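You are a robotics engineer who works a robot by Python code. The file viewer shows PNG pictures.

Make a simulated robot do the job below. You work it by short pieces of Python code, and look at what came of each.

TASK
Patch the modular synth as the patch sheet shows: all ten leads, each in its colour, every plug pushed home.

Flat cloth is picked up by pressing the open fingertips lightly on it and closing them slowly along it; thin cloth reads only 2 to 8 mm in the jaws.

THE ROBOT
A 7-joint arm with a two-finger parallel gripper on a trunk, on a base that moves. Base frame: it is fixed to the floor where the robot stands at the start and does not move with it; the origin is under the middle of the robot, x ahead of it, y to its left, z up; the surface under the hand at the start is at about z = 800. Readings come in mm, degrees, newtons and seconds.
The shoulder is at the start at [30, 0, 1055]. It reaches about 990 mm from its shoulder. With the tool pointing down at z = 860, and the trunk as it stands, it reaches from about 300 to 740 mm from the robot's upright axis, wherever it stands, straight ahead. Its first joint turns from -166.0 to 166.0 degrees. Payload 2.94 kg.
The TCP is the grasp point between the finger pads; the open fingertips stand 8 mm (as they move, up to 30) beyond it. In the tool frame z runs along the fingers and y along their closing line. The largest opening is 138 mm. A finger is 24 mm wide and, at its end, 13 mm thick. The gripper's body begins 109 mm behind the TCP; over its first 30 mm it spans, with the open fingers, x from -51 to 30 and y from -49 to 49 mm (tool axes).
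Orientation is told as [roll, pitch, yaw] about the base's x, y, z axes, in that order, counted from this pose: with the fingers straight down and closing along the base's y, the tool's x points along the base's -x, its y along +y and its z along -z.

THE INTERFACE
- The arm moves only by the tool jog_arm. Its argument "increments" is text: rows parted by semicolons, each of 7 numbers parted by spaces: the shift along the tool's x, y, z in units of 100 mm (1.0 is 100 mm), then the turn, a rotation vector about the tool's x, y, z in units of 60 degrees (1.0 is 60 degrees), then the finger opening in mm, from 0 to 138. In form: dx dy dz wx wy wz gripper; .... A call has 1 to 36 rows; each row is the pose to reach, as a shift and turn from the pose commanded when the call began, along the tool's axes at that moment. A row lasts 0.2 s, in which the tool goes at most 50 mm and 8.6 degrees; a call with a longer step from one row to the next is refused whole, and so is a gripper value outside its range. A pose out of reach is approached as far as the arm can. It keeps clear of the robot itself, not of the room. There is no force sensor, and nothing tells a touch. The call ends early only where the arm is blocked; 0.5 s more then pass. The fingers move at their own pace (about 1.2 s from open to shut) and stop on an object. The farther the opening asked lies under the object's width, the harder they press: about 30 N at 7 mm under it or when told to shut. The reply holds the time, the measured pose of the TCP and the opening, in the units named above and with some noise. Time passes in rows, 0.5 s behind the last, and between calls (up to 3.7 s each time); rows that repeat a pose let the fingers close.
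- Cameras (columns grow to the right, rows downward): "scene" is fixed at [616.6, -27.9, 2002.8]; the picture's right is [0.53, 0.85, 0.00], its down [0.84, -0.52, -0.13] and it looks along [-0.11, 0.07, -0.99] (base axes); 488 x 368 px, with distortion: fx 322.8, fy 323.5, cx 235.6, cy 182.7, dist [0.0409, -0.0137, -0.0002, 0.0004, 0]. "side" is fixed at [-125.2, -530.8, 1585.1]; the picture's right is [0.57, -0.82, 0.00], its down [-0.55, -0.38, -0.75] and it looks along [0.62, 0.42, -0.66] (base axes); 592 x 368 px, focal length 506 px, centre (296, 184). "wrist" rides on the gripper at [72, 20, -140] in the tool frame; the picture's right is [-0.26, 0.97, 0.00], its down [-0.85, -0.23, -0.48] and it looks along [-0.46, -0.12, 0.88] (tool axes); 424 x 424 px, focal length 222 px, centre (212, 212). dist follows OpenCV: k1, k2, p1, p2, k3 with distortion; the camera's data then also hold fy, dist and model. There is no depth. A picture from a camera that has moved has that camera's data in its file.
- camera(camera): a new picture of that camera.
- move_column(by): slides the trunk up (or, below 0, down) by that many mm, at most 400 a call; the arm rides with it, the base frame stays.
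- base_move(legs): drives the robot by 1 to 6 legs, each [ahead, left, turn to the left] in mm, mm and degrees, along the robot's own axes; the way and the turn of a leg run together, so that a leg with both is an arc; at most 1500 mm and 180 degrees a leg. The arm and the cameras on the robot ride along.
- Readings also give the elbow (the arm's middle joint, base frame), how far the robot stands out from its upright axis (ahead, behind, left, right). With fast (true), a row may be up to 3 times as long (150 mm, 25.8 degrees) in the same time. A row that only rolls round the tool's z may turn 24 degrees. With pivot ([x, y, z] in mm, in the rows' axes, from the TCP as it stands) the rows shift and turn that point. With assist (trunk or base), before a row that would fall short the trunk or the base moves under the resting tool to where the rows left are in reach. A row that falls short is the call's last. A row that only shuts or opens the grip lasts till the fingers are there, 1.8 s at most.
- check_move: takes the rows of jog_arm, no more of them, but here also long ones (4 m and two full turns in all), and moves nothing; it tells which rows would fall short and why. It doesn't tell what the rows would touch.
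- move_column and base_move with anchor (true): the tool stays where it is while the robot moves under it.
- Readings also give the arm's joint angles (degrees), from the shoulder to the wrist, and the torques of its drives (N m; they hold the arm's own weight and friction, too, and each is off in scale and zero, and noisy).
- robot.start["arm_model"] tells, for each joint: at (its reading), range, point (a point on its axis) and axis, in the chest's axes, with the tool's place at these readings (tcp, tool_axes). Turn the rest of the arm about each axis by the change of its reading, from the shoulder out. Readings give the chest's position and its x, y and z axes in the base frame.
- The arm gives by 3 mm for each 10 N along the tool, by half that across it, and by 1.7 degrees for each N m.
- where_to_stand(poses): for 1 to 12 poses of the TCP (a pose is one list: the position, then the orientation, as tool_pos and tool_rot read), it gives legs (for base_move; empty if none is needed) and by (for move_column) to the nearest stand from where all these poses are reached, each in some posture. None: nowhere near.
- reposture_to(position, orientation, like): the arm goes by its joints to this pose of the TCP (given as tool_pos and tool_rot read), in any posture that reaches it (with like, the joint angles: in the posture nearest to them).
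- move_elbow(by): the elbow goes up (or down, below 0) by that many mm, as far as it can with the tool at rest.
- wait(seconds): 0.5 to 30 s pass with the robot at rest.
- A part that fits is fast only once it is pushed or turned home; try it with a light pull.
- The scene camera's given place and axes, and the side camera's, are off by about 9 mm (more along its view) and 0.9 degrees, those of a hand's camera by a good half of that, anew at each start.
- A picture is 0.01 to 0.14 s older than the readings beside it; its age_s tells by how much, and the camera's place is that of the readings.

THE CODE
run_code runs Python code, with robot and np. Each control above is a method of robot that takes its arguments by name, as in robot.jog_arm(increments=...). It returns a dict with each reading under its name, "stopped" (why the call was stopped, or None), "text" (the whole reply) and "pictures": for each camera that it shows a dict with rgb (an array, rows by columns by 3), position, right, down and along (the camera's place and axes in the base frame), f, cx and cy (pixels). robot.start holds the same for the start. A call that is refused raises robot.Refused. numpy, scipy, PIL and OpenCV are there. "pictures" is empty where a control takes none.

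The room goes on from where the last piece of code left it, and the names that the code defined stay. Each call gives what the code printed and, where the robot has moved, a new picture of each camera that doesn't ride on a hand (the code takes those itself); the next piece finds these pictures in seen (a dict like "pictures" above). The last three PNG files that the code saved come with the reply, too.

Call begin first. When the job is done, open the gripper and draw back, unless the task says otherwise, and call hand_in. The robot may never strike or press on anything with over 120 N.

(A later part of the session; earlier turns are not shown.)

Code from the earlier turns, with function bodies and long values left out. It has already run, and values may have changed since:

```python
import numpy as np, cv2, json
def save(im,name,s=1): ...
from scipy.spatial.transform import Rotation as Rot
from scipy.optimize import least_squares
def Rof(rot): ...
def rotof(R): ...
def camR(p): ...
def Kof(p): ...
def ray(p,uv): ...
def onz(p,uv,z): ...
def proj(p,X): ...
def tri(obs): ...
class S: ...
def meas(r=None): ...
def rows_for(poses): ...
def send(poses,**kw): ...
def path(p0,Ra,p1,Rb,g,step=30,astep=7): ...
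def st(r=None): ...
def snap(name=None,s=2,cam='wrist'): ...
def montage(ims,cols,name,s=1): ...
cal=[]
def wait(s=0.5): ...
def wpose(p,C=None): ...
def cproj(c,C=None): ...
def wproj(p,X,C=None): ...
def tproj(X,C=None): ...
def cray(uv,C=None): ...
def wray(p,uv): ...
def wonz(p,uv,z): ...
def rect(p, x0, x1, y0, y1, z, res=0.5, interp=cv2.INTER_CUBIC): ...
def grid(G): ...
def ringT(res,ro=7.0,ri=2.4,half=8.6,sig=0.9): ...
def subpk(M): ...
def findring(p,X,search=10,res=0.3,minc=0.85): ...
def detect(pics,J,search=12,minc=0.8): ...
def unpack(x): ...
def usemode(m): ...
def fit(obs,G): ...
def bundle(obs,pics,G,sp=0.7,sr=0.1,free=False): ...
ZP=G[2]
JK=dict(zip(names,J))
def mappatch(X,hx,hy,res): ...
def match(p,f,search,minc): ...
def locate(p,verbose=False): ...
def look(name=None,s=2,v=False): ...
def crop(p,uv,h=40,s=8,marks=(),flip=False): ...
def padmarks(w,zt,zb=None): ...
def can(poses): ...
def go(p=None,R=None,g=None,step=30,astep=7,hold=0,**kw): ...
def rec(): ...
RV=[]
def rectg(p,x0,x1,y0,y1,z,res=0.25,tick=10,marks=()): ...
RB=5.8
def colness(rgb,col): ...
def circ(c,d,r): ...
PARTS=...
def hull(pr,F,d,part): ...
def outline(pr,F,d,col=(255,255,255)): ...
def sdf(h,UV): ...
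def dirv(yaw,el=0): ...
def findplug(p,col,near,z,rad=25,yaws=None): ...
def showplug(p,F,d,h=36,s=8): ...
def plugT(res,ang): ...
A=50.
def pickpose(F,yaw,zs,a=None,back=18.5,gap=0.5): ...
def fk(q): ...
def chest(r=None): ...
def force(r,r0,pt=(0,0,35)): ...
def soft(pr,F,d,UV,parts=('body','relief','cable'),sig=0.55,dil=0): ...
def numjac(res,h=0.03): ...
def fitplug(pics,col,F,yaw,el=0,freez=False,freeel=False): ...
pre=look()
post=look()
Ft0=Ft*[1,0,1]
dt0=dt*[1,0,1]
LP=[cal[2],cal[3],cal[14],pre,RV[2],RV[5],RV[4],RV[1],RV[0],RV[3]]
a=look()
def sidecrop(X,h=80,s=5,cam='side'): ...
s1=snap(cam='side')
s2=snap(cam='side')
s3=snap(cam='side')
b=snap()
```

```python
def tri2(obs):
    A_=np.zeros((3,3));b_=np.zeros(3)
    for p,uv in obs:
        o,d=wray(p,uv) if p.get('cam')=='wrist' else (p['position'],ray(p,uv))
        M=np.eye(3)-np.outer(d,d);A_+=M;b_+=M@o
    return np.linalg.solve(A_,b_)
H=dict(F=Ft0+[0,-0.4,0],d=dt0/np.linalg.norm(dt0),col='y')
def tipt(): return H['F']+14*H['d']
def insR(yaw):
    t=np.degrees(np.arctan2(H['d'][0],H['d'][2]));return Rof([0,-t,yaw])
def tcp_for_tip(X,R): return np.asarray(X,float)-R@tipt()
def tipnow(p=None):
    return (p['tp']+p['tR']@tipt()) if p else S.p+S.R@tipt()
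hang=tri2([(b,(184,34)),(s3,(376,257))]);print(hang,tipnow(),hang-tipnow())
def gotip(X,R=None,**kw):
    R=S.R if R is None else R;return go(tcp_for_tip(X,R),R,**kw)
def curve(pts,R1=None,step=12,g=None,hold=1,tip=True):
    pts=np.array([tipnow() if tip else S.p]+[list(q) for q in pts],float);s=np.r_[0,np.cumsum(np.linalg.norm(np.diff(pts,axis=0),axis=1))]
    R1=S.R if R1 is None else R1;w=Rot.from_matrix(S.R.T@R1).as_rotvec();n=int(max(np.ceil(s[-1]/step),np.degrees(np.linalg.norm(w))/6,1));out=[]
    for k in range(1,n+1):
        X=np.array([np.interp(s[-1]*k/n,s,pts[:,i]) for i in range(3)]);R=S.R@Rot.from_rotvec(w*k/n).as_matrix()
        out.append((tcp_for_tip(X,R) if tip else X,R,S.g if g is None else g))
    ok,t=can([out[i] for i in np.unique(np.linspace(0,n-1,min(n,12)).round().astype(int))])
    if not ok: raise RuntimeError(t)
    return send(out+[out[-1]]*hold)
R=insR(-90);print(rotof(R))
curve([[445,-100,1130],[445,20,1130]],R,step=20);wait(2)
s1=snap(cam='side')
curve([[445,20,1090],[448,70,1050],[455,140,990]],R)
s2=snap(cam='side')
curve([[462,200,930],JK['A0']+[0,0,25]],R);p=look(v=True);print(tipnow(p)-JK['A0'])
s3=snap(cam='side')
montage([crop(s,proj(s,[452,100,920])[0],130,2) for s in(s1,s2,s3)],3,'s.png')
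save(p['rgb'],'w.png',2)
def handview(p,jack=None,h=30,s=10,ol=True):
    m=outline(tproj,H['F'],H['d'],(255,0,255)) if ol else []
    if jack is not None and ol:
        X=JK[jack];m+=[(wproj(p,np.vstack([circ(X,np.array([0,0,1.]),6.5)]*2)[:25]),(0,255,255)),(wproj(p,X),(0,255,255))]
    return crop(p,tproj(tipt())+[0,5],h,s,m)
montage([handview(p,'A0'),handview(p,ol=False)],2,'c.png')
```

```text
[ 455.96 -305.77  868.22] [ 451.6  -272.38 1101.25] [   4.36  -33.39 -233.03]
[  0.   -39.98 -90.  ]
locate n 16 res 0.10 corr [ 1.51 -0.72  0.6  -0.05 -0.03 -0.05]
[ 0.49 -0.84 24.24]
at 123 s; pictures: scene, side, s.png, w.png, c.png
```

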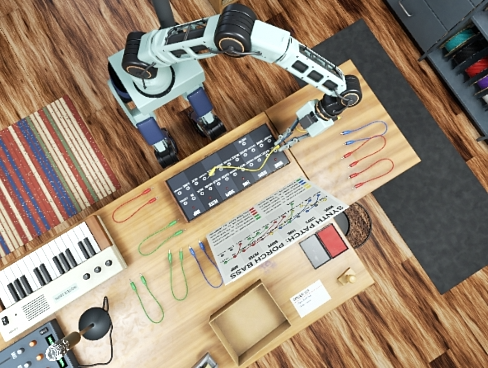

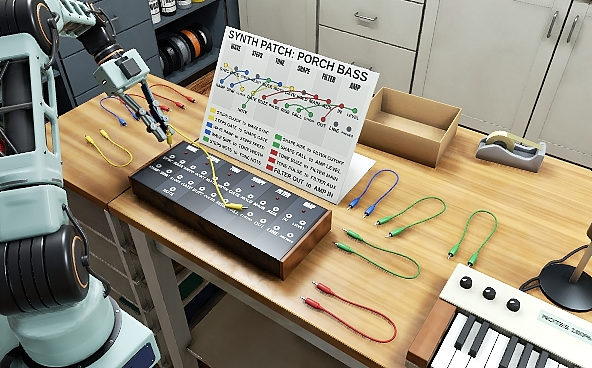

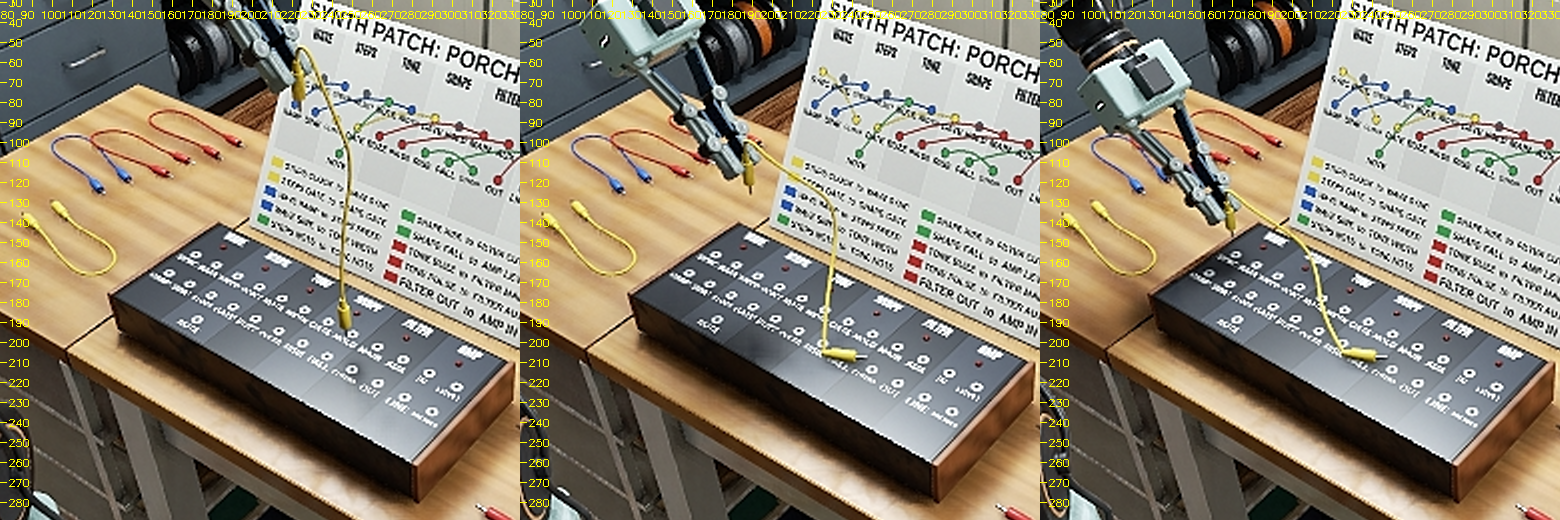

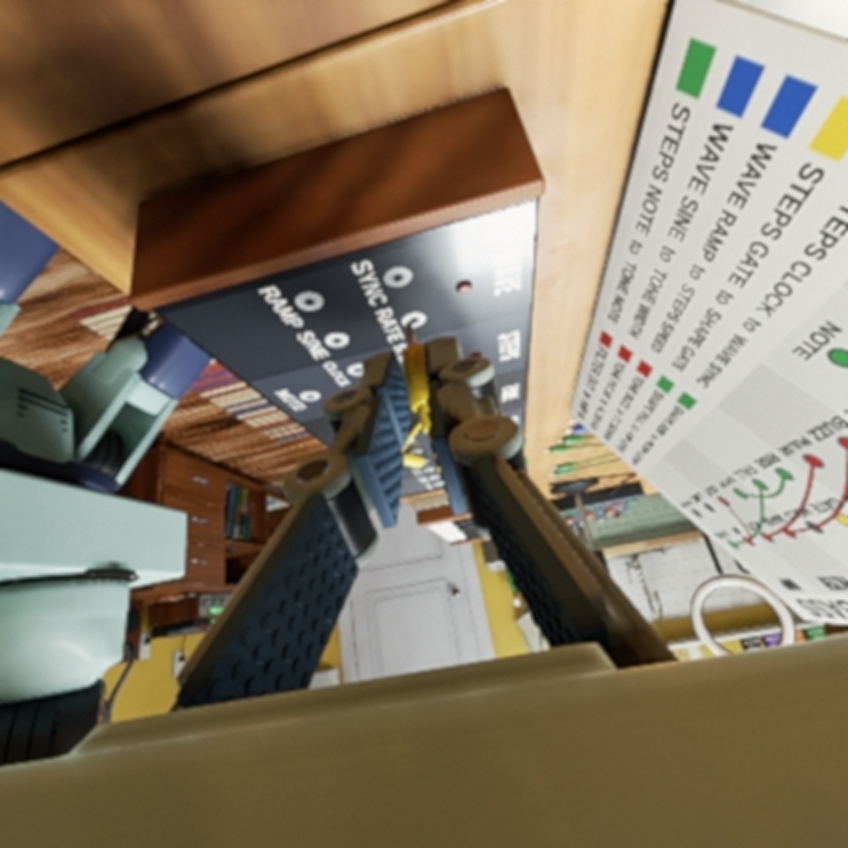

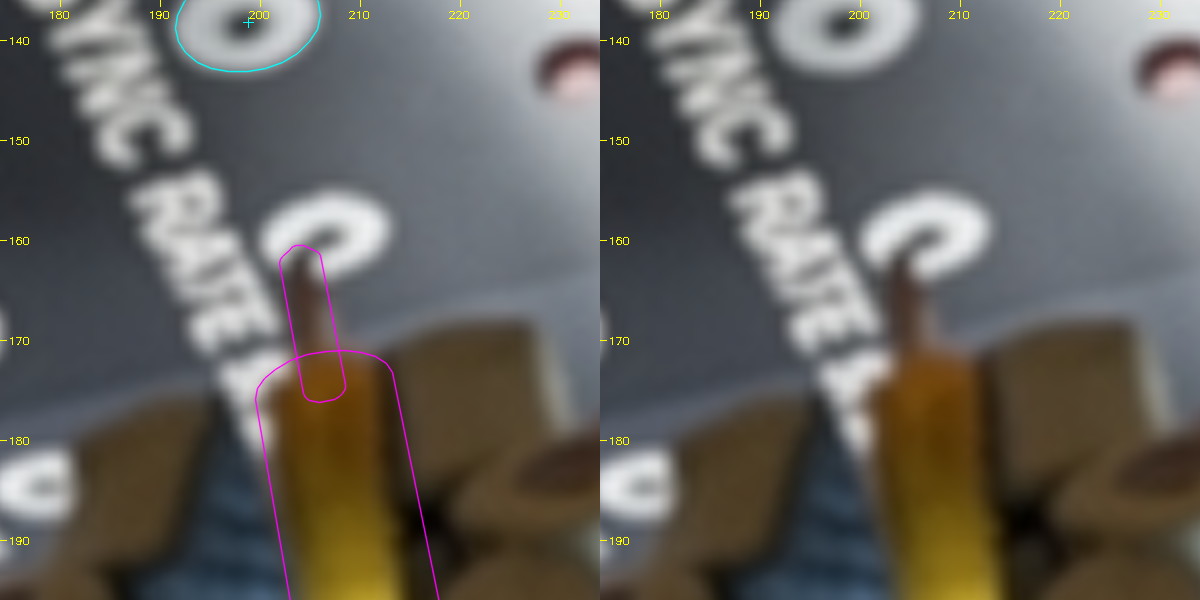

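```python
def servo(X,tol=0.35,n=8,v=False):
    for i in range(n):
        p=look()
        if p['loc'] is None: raise RuntimeError('no locate')
        e=X-tipnow(p)
        if v: print('servo',e,p['loc'][0])
        if np.hypot(*e[:2])<tol and abs(e[2])<1.0: break
        if i<n-1: go(S.p+e*(0.9 if np.linalg.norm(e)>1.5 else 0.6))
    return p
X=JK['A0'];gotip(X+[0,0,5],step=8);p=servo(X+[0,0,2.5],v=True);r0=S.last;seq=[p]
for i in range(8):
    go(S.p+[0,0,-1]);p=look();seq.append(p);Fc=force(S.last,r0,tipt())
    print(i,'tip',tipnow(p)-X,'cmd',tipnow()-X,'F',Fc,p['loc'][0])
    if Fc[2]>4: break
montage([handview(q,'A0',20,10,ol=False) for q in seq],5,'c.png')
```

```text
servo [-0.41  0.48 -2.12] 11
servo [-0.23  0.62 -0.92] 12
servo [ 0.08 -0.98  0.32] 10
servo [ 0.02 -1.07  0.11] 10
servo [-0.25  0.57  0.21] 11
servo [0.55 0.17 0.27] 11
servo [ 1.    0.5  -0.08] 11
servo [0.14 0.53 0.2 ] 11
0 tip [-0.32 -0.42  1.35] cmd [0.34 0.32 2.05] F [0.19 0.27 0.47] 11
1 tip [-0.33 -0.45  1.28] cmd [0.34 0.32 1.05] F [ 0.45 -0.1  -0.12] 11
2 tip [ 0.14 -0.65 -0.08] cmd [0.34 0.32 0.05] F [ 0.31 -0.21 -0.06] 11
3 tip [-0.08 -0.73 -1.38] cmd [ 0.34  0.32 -0.95] F [0.23 0.09 0.35] 11
4 tip [-0.1  -0.74 -2.27] cmd [ 0.34  0.32 -1.95] F [ 0.44 -0.03  0.08] 10
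5 tip [-0.19 -0.95 -3.06] cmd [ 0.34  0.32 -2.95] F [0.45 0.07 1.31] 11
6 tip [-0.12 -1.   -3.45] cmd [ 0.34  0.32 -3.95] F [-2.47 -0.83  2.89] 10
7 tip [-0.15 -0.9  -3.86] cmd [ 0.34  0.32 -4.95] F [-1.04 -0.21  2.51] 8
at 131 s; pictures: scene, side, c.png
```

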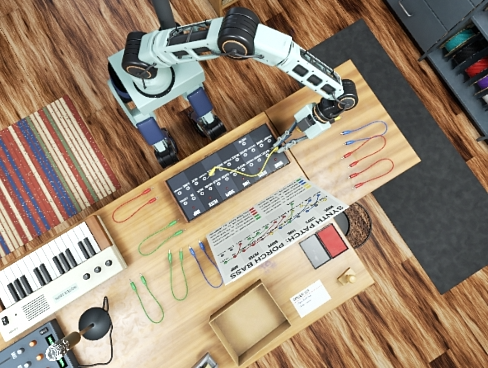

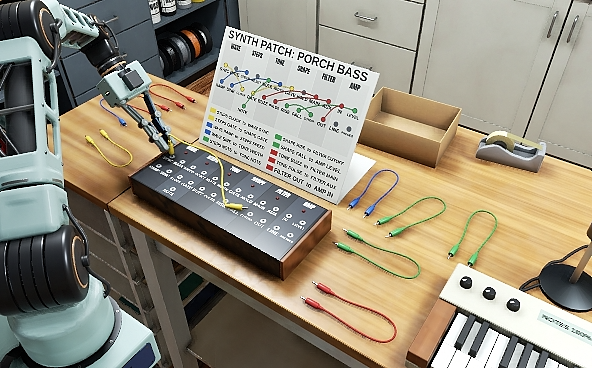

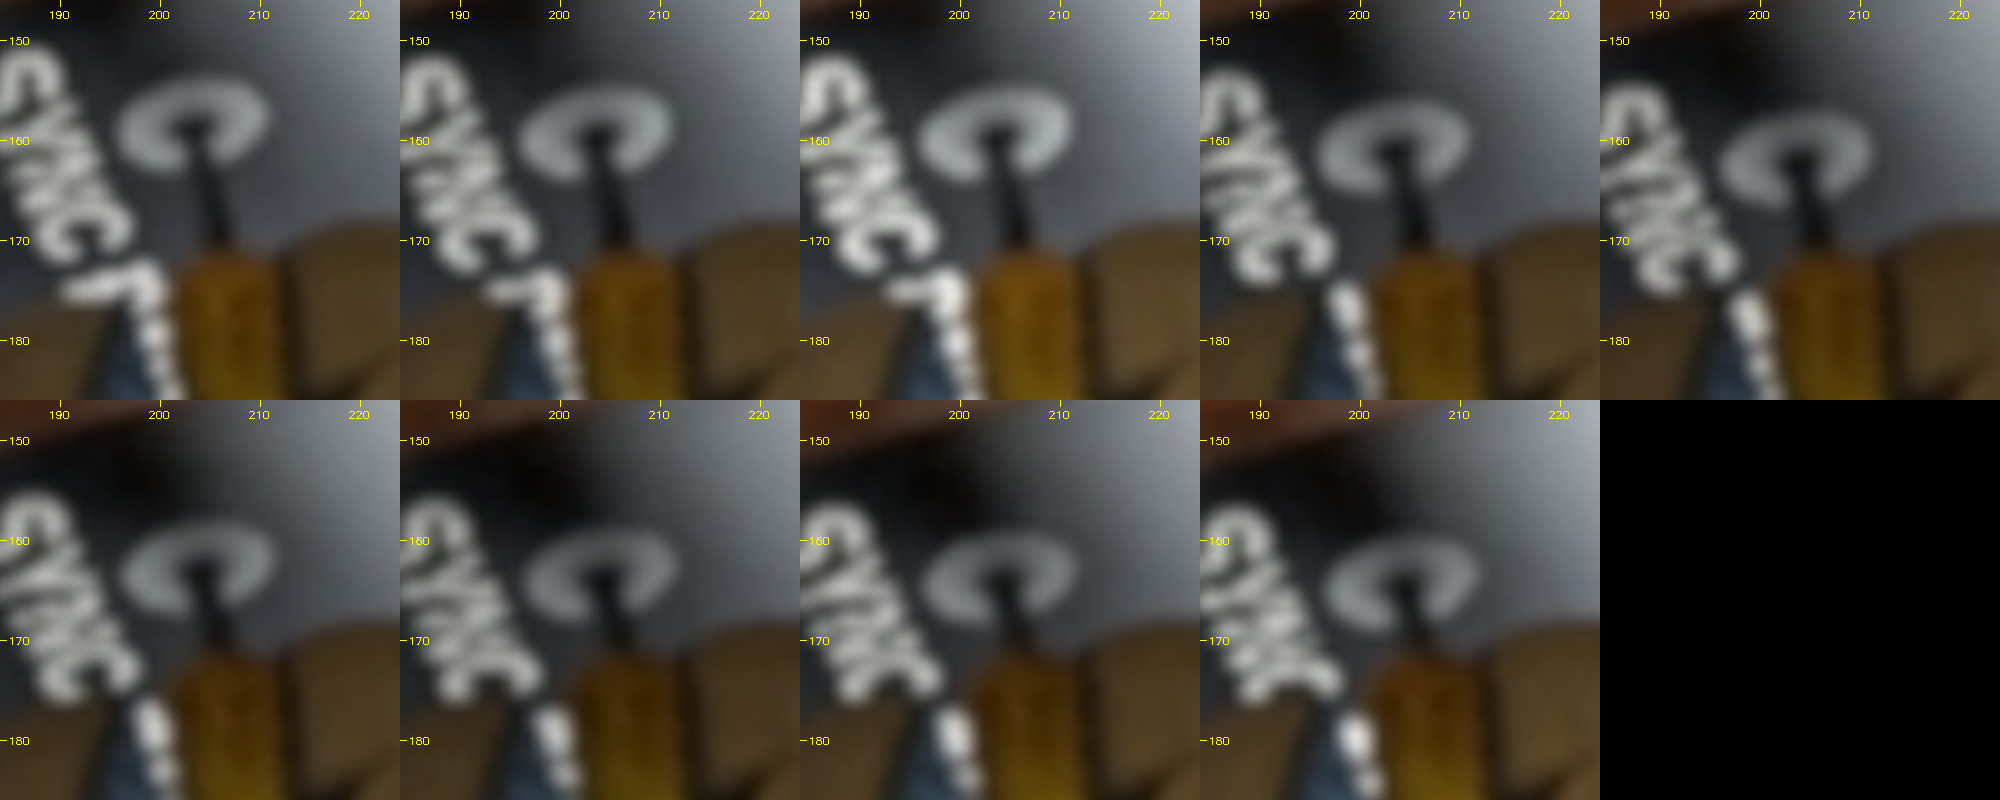

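```python
seq=[]
for i in range(16):
    go(S.p+[0,0,-1]);p=look();seq.append(p);Fc=force(S.last,r0,tipt())
    print(i,'tip',tipnow(p)-X,'cmd',tipnow()-X,'F',Fc,p['loc'] and p['loc'][0],S.last['width'],S.last['tool_rot'])
    if Fc[2]>12: break
montage([crop(q,(206,185),36,5) for q in seq[::-1][::2][::-1]],4,'c.png')
```

```text
0 tip [-0.12 -0.91 -3.91] cmd [ 0.34  0.32 -5.95] F [-1.74  0.45  3.62] 8 11.5 [-0.1, -40.1, -89.8]
1 tip [-0.14 -0.89 -4.78] cmd [ 0.34  0.32 -6.95] F [-0.81  0.08  4.04] 8 11.5 [0.0, -40.1, -89.8]
2 tip [-0.14 -0.86 -6.2 ] cmd [ 0.34  0.32 -7.95] F [-0.91  1.61  2.79] 7 11.5 [0.0, -40.0, -89.8]
3 tip [-0.17 -0.9  -7.33] cmd [ 0.34  0.32 -8.95] F [-1.72  1.66  2.74] 7 11.5 [-0.2, -40.0, -89.7]
4 tip [-0.19 -0.9  -7.64] cmd [ 0.34  0.32 -9.95] F [-0.98  1.21  4.88] 7 11.5 [0.0, -40.0, -89.7]
5 tip [-0.14 -0.74 -8.34] cmd [  0.34   0.32 -10.95] F [-1.95  0.86  5.33] 7 11.5 [-0.1, -40.1, -89.7]
6 tip [-0.13 -0.83 -8.7 ] cmd [  0.34   0.32 -11.95] F [-2.2   1.35  6.9 ] 7 11.5 [-0.1, -40.1, -89.7]
7 tip [-0.14 -0.88 -9.34] cmd [  0.34   0.32 -12.95] F [-2.44  1.2   8.35] 7 11.5 [-0.1, -40.2, -89.8]
8 tip [-0.15 -0.94 -9.72] cmd [  0.34   0.32 -13.95] F [-1.44  0.78 10.37] 7 11.5 [0.0, -40.3, -89.8]
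9 tip [ -0.15  -0.7  -11.41] cmd [  0.34   0.32 -14.95] F [-2.4   1.49  9.57] 6 11.5 [-0.1, -40.2, -89.8]
10 tip [ -0.11  -0.68 -12.44] cmd [  0.34   0.32 -15.95] F [-2.63  0.86  8.46] 5 11.5 [-0.1, -40.2, -89.9]
11 tip [ -0.18  -0.7  -13.42] cmd [  0.34   0.32 -16.95] F [-2.96  1.24  8.99] 5 11.5 [-0.1, -40.2, -89.9]
12 tip [ -0.24  -0.77 -13.88] cmd [  0.34   0.32 -17.95] F [-1.65  0.86 11.2 ] 5 11.5 [-0.1, -40.2, -89.8]
13 tip [ -0.22  -0.85 -13.96] cmd [  0.34   0.32 -18.95] F [-0.18  2.21 13.92] 5 11.5 [0.3, -40.4, -90.0]
at 137 s; pictures: scene, side, c.png
```

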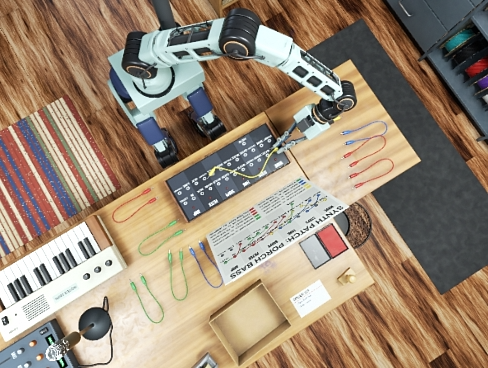

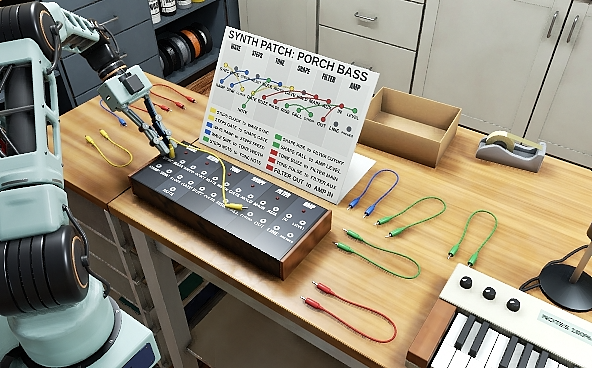

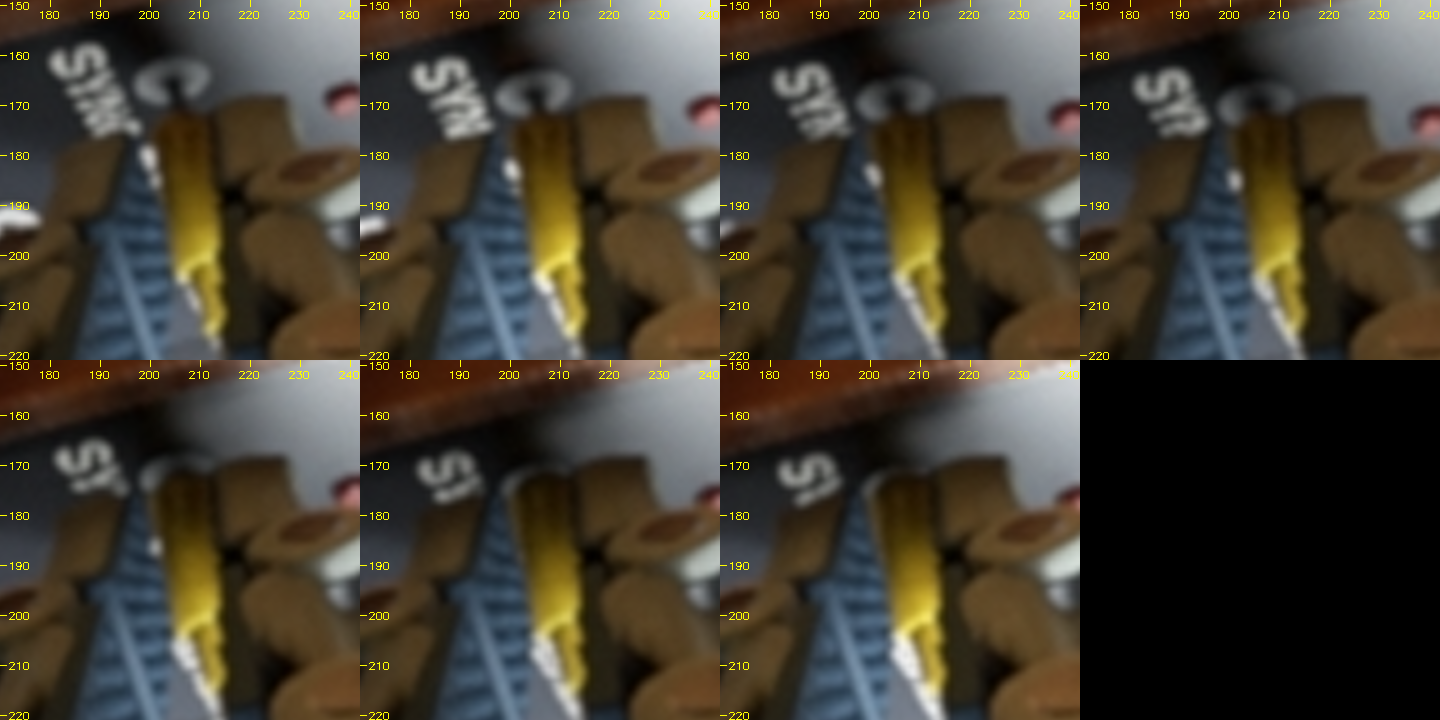

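```python
def stepz(dz):
    go(S.p+[0,0,dz]);p=look();Fc=force(S.last,r0,tipt())
    print('tip',tipnow(p)-X,'cmd',tipnow()-X,'F',Fc,p['loc'] and p['loc'][0],S.last['width']);return p,Fc
stepz(-1);stepz(-1);stepz(4);stepz(3);stepz(1);p,_=stepz(1)
stepz(-4);stepz(-3);stepz(4.5)
go(g=19,hold=2);p=look();st()
go(S.p-S.R[:,2]*25,step=8);p2=look();
go(S.p-S.R[:,2]*40+[0,0,30],g=40,step=15,hold=1);p3=look()
def seated(p,jack,h=30,s=8,ol=True):
    F=JK[jack];d=np.array([0,0,-1.]);pr=lambda X:wproj(p,X)
    return crop(p,pr(F-15*d),h,s,outline(pr,F,d,(255,0,255))[:2] if ol else [])
montage([seated(q,'A0') for q in(p,p2,p3)]+[seated(q,'A0',ol=False) for q in(p,p2,p3)],3,'c.png');save(p3['rgb'],'w.png',2)
```

```text
tip [ -0.19  -0.8  -13.97] cmd [  0.34   0.32 -19.95] F [-0.21  2.14 13.24] 5 11.5
tip [ -0.18  -0.75 -13.94] cmd [  0.34   0.32 -20.95] F [-0.47  2.23 18.15] 5 11.5
tip [ -0.25  -0.86 -14.03] cmd [  0.34   0.32 -16.95] F [-1.09  2.28  8.02] 5 11.5
tip [ -0.25  -0.83 -13.97] cmd [  0.34   0.32 -13.95] F [ 1.21  1.79 -0.57] 5 11.5
tip [ -0.28  -0.79 -13.91] cmd [  0.34   0.32 -12.95] F [ 2.75  2.4  -3.9 ] 5 11.5
tip [ -0.23  -0.77 -13.85] cmd [  0.34   0.32 -11.95] F [ 1.63  1.13 -7.04] 5 11.5
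tip [ -0.24  -0.72 -13.82] cmd [  0.34   0.32 -15.95] F [1.8  0.17 1.06] 5 11.5
tip [ -0.25  -0.77 -13.9 ] cmd [  0.34   0.32 -18.95] F [ 0.42  0.44 10.29] 5 11.5
tip [ -0.3   -0.8  -13.93] cmd [  0.34   0.32 -14.45] F [-1.15  0.88  1.33] 5 11.5
t 142.0 pos [470.  260.1 893.3] rot [ -0.1 -40.1 -89.7] w 19.0 | err [-0.87 -0.49  1.02] [-0.12  0.08  0.24] | q [-49.4, 51.4, -8.4, 70.2, -21.9, 87.7, 138.9]
at 145 s; pictures: scene, side, c.png, w.png
```

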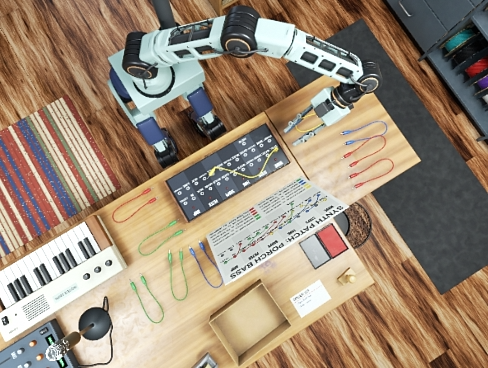

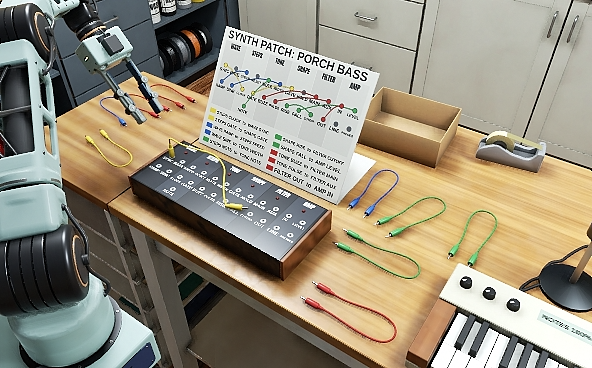

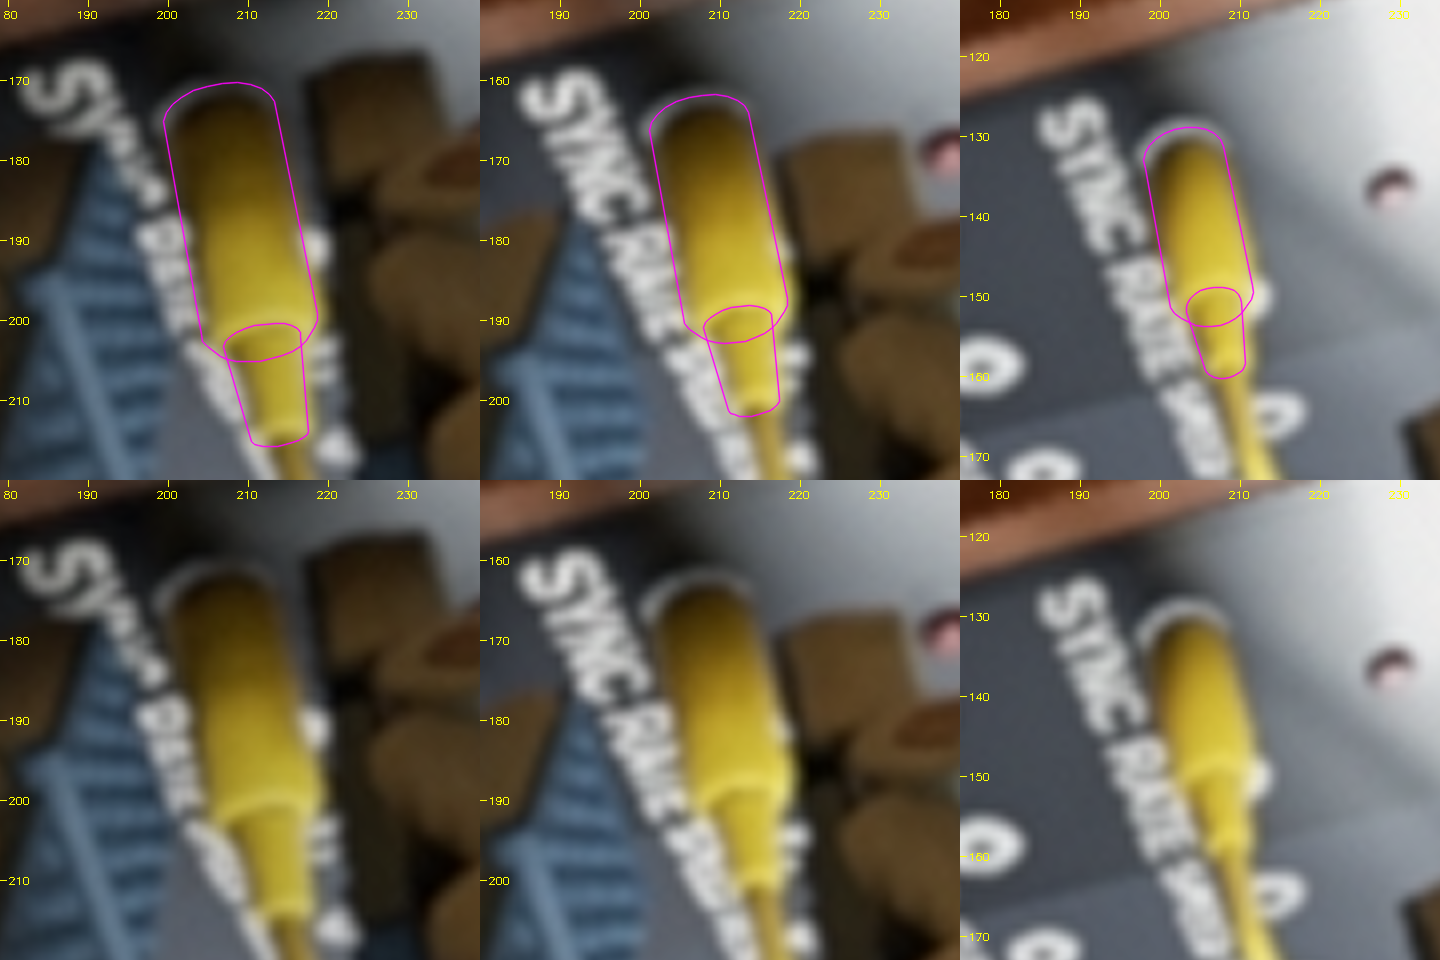

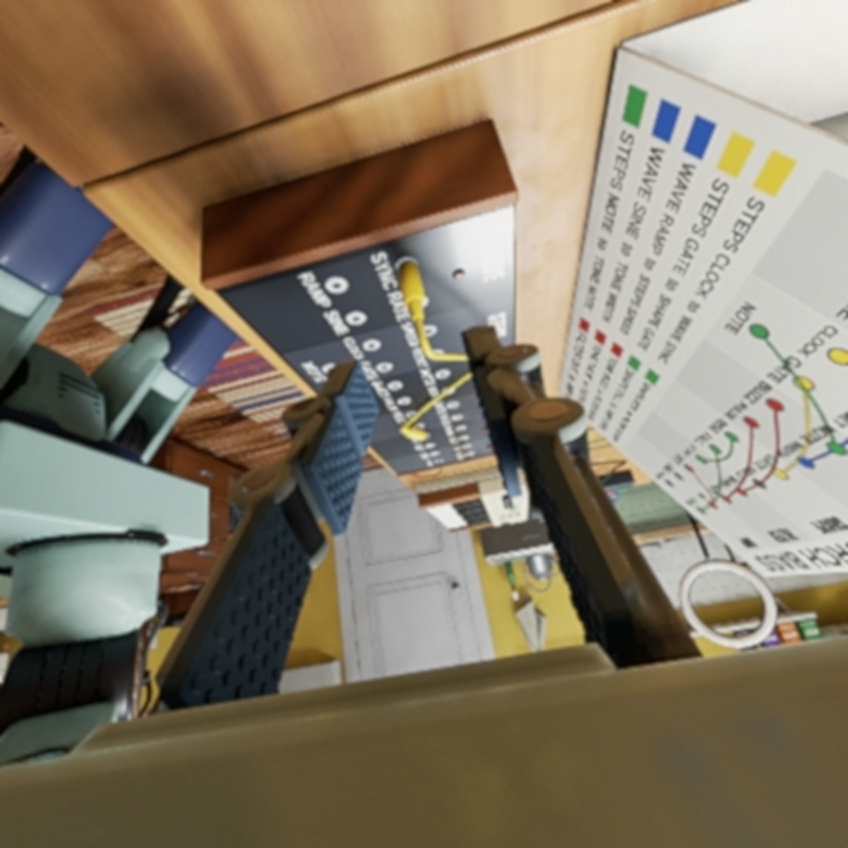

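```python
DONE={'A0':'y'}
go([440,200,1010],[0,0,-45],g=100)
go([430,40,960],[0,15,0],g=100,hold=2);p=look(v=True)
save(rectg(p,330,560,-190,290,ZP+4,0.35,20),'m.png')
b=findplug(p,'y',(430,-10),ZP+RB,50);print(b);f=fitplug([p],'y',b[1],b[2]);print(f)
save(showplug(p,f[0],dirv(f[1])),'c.png')
```

```text
locate n 42 res 0.08 corr [-0.42 -0.23 -0.06  0.02 -0.02  0.04]
(np.float32(0.614936), array([424.09, -12.28, 863.77]), np.int64(-66))
(array([423.  , -10.99, 863.77]), np.float64(-68.37797832909288), np.float64(0.0), np.float64(0.17533476140184784), array([0.34]))
at 149 s; pictures: scene, side, m.png, c.png
```

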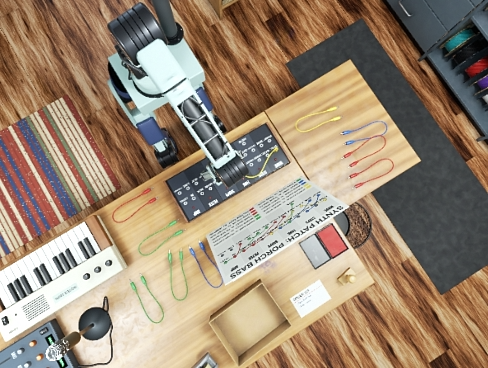

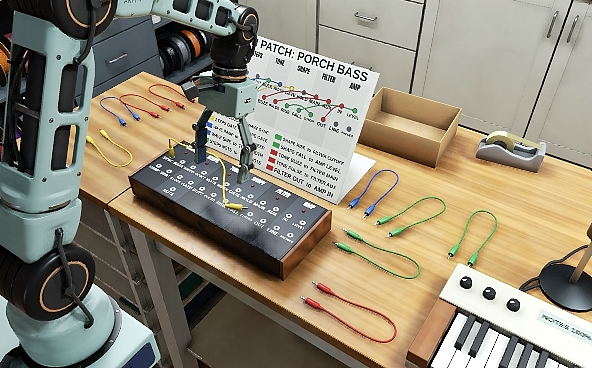

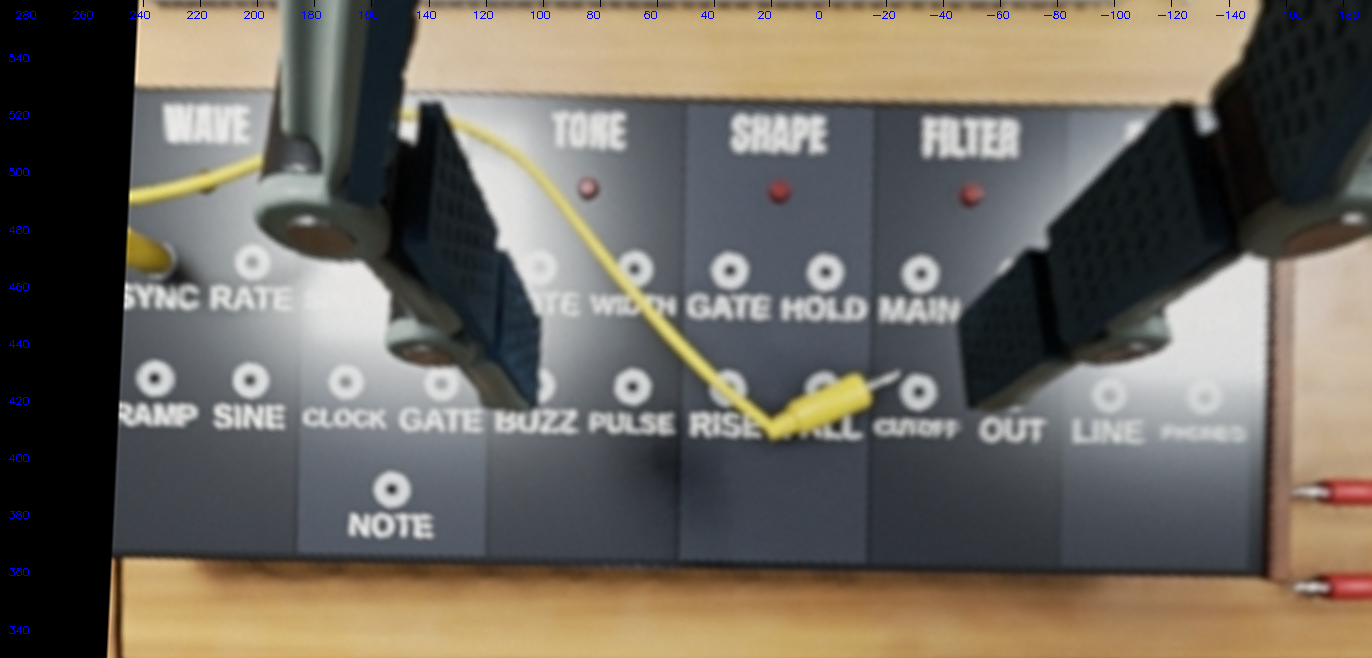

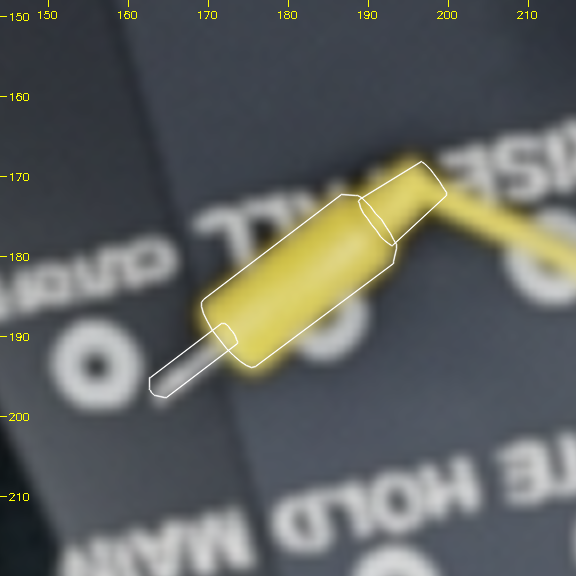

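```python
RB=5.9;PARTS['body']=[(0,RB-0.5),(-1,RB),(-24.5,RB),(-26,RB-1.2)]
def fitplug(pics,col,F,yaw,el=0,freez=False,freeel=False):
    dat=[];n=len(pics)
    for p in pics:
        pr=(lambda p:(lambda X:wproj(p,X)))(p);d=dirv(yaw,el)
        V,U=np.mgrid[:424,:424];UV=np.c_[U.ravel(),V.ravel()].astype(float)
        c0=pr(F-15*d);UV=UV[np.hypot(*(UV-c0).T)<70]
        s=np.minimum(sdf(hull(pr,F,d,'body'),UV)-1,sdf(hull(pr,F,d,'relief'),UV));UV=UV[(s<3)&(np.hypot(*(UV-pr(F-38*d)).T)>6)]
        dat.append((pr,UV,colness(p['rgb'],col)[UV[:,1].astype(int),UV[:,0].astype(int)]))
    def un(x): return F+[x[0],x[1],x[3]*freez],dirv(yaw+x[2],el+x[4]*freeel)
    def res(x):
        Fx,dx=un(x);return np.r_[np.concatenate([soft(pr,Fx,dx,UV,('body','relief'),dil=x[5+i])-c for i,(pr,UV,c) in enumerate(dat)]),x[3]*0.05,x[4]*0.01,x[5:]*0.1]
    s=least_squares(res,np.zeros(5+n),loss='soft_l1',f_scale=0.3,jac=numjac(res),max_nfev=25);x=s.x
    return un(x)[0],yaw+x[2],el+x[4]*freeel,np.sqrt((s.fun**2).mean()),x[5:]
def refit(p,col,F,yaw,rad=5):
    b=findplug(p,col,F-13*dirv(yaw),F[2],rad,yaw+np.arange(-12,13,3));f=fitplug([p],col,b[1],b[2]);f=fitplug([p],col,f[0],f[1])
    return f[0],f[1],b[0],f[3]
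CN=np.array([-11,0,29.])
PK={}
def hover(col,F,yaw,zs,g=26,h=25,a=None):
    F=np.array([F[0],F[1],zs+RB]);P,R=pickpose(F,yaw,zs,a);go(P+[0,0,h],R,g=g,hold=2,step=15)
    p=look();F,yaw,sc_,e=refit(p,col,F,yaw,7);print('hover',F,'yaw %.1f score %.2f rms %.2f'%(yaw,sc_,e),p['loc'] and p['loc'][0],'vis-cmd',p['tp']-S.p)
    PK.update(col=col,F=F,yaw=yaw,zs=zs,a=a or A,p=p,off=p['tp']-S.p,sc=sc_);return p
def descend():
    global r0
    col,F,yaw,zs,a=[PK[k] for k in('col','F','yaw','zs','a')];assert PK['sc']>0.45
    P,R=pickpose(F,yaw,zs,a);go(P-PK['off']+[0,0,7],R,hold=1,step=8)
    p=look();F,yaw,sc_,e=refit(p,col,F,yaw,4);assert sc_>0.45
    P,R=pickpose(F,yaw,zs,a);r0=S.last
    go(S.p+(P+[0,0,3.5]-p['tp']),R)
    for i in range(10):
        Fc=force(S.last,r0,CN)
        if Fc[2]>1.3: break
        go(S.p+[0,0,-0.8])
    else: print('NO CONTACT')
    p=look();zc=(p['tp']+p['tR']@CN)[2]
    print('contact: corner z-zs %.2f'%(zc-zs),'F',Fc,'loc',p['loc'] and p['loc'][0])
    go(S.p+[0,0,max(0,Fc[2]-0.6)/3.5]);p=look();zc=(p['tp']+p['tR']@CN)[2]
    F,yaw,sc_,e=refit(p,col,np.array([F[0],F[1],zc+HAX]),yaw,3)
    Ft=p['tR'].T@(F-p['tp']);dt=p['tR'].T@dirv(yaw)
    print('pre: Ft',Ft,'dt',dt,'back %.1f'%((Ft-CN)@dt),'score %.2f rms %.2f'%(sc_,e),'F',force(S.last,r0,CN))
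    PK.update(pre=p,Ft=Ft,dt=dt);return p
HAX=5.4
def grab():
    go(g=14,hold=1);go(g=0,hold=3);p=look();d=PK['dt']*[1,0,1]
    H.update(F=PK['Ft']*[1,0,1]+[0,-0.3,0],d=d/np.linalg.norm(d),col=PK['col']);print('width',S.last['width'],'F',force(S.last,r0,CN))
    go(S.p+[0,0,20],step=8);q=look();PK.update(post=p,up=q)
    montage([crop(PK['pre'],(208,188),36,7,outline(tproj,PK['Ft'],PK['dt'],(255,0,255)))]+[crop(x,(208,188),36,7,outline(tproj,H['F'],H['d'],(255,0,255))) for x in(p,q)],3,'c.png')
f=fitplug([p],'y',f[0],f[1]);F,yaw=f[:2];P,R=pickpose(F,yaw,ZP);print(P,rotof(R))
go([420,40,980],[0,10,60],g=26);go(P+[0,0,70],R)
p=hover('y',F,yaw,ZP);p=descend();save(p['rgb'],'w.png',2)
save(crop(p,(208,188),36,7,outline(tproj,PK['Ft'],PK['dt'],(255,0,255))),'c.png')
```

```text
[410.42  19.72 885.53] [  0.    50.   112.62]
hover [423.49 -11.07 863.87] yaw -66.3 score 0.71 rms 0.13 15 vis-cmd [-0.13 -0.3   0.64]
contact: corner z-zs 1.19 F [-2.01  0.64  4.43] loc 24
pre: Ft [ 3.75 -0.42 38.3 ] dt [ 0.64 -0.    0.77] back 16.6 score 0.70 rms 0.14 F [0.06 0.39 0.71]
at 158 s; pictures: scene, side, w.png, c.png
```

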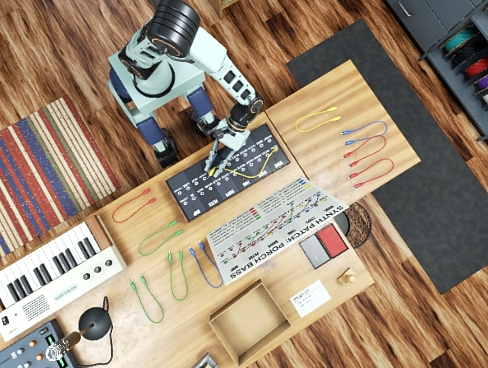

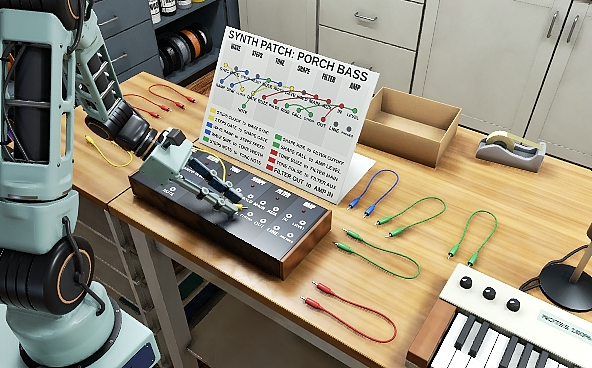

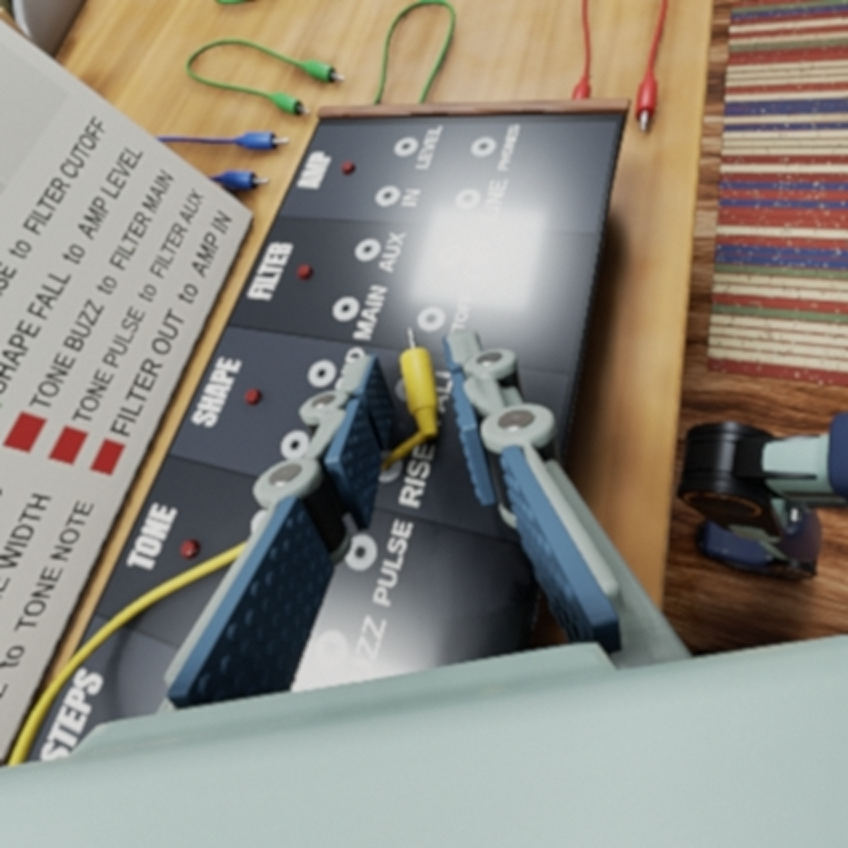

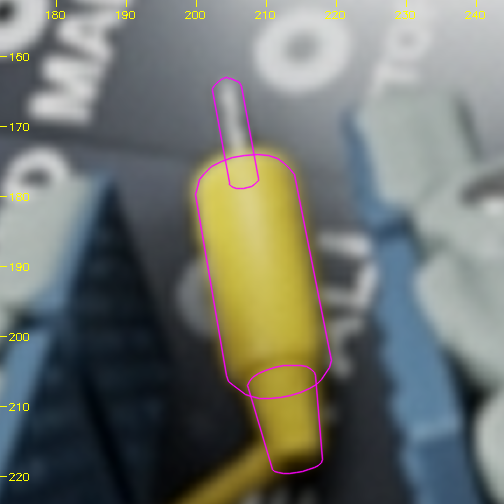

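```python
HAX=5.2
def touch():
    for i in range(10):
        go(S.p+[0,0,-0.8]);Fc=force(S.last,r0,CN)
        if Fc[2]>1.3: break
    else: print('NO CONTACT')
    go(S.p+[0,0,max(0,Fc[2]-0.6)/3.5]);p=look();zc=(p['tp']+p['tR']@CN)[2]
    F,yaw,sc_,e=refit(p,PK['col'],np.array([*PK['F'][:2],zc+HAX]),PK['yaw'],4)
    Ft=p['tR'].T@(F-p['tp']);dt=p['tR'].T@dirv(yaw);back=(Ft-CN)@dt
    print('touch %d: corner-zs %.2f'%(i,zc-PK['zs']),'Ft',Ft,'dt',dt,'back %.1f'%back,'score %.2f rms %.2f'%(sc_,e),'F',Fc,'loc',p['loc'] and p['loc'][0])
    PK.update(pre=p,Ft=Ft,dt=dt,back=back,F=F,yaw=yaw,sc=sc_);return p
def adjust(n=2):
    for k in range(n):
        e=PK['back']-18.8;ey=PK['Ft'][1]-PK['dt'][1]*18+0.3
        if -1.0<e<1.6 and abs(ey)<1.5: break
        go(S.p+[0,0,2.5]);go(S.p+e*dirv(PK['yaw'])+ey*S.R[:,1]);touch()
    return PK['pre']
def descend():
    global r0
    col,F,yaw,zs,a=[PK[k] for k in('col','F','yaw','zs','a')];assert PK['sc']>0.45
    P,R=pickpose(F,yaw,zs,a);go(P-PK['off']+[0,0,8],R,hold=1,step=8)
    p=look();F,yaw,sc_,e=refit(p,col,F,yaw,4);assert sc_>0.45
    PK.update(F=F,yaw=yaw);P,R=pickpose(F,yaw,zs,a,back=19);r0=S.last
    go(S.p+(P+[0,0,3.5]-p['tp']),R);touch();return adjust()
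PK['back']=16.6;PK['F']=PK['pre']['tp']+PK['pre']['tR']@PK['Ft'];adjust();grab()
for yw in(20,30,45,60): print(yw,can([(tcp_for_tip(JK['B2']+[0,0,z],insR(yw)),insR(yw),0) for z in(60,0,-22)])[1])
```

```text
touch 3: corner-zs 1.60 Ft [ 4.59 -1.59 39.59] dt [ 0.64 -0.    0.77] back 18.1 score 0.71 rms 0.14 F [-1.23  1.64  1.44] loc 24
width 11.7 F [-0.26  0.64  0.07]
20 would fall short: row 2, 3 (row 2: joint 4 at its end (1 is at the shoulder); short by 59.0 mm and 0.0 degrees; the last pose is in reach with the trunk moved by -100.0 mm; with assist the robot looks for a place from which the rows are in reach)
30 would fall short: row 2, 3 (row 2: joint 4 at its end (1 is at the shoulder); short by 58.0 mm and 0.0 degrees; the last pose is in reach with the trunk moved by -100.0 mm; with assist the robot looks for a place from which the rows are in reach)
45 would fall short: row 3 (row 3: joint 4 at its end (1 is at the shoulder); short by 19.0 mm and 0.0 degrees; the last pose is in reach with the trunk moved by -50.0 mm; with assist the robot looks for a place from which the rows are in reach)
60 every row is in reach
at 164 s; pictures: scene, side, c.png
```

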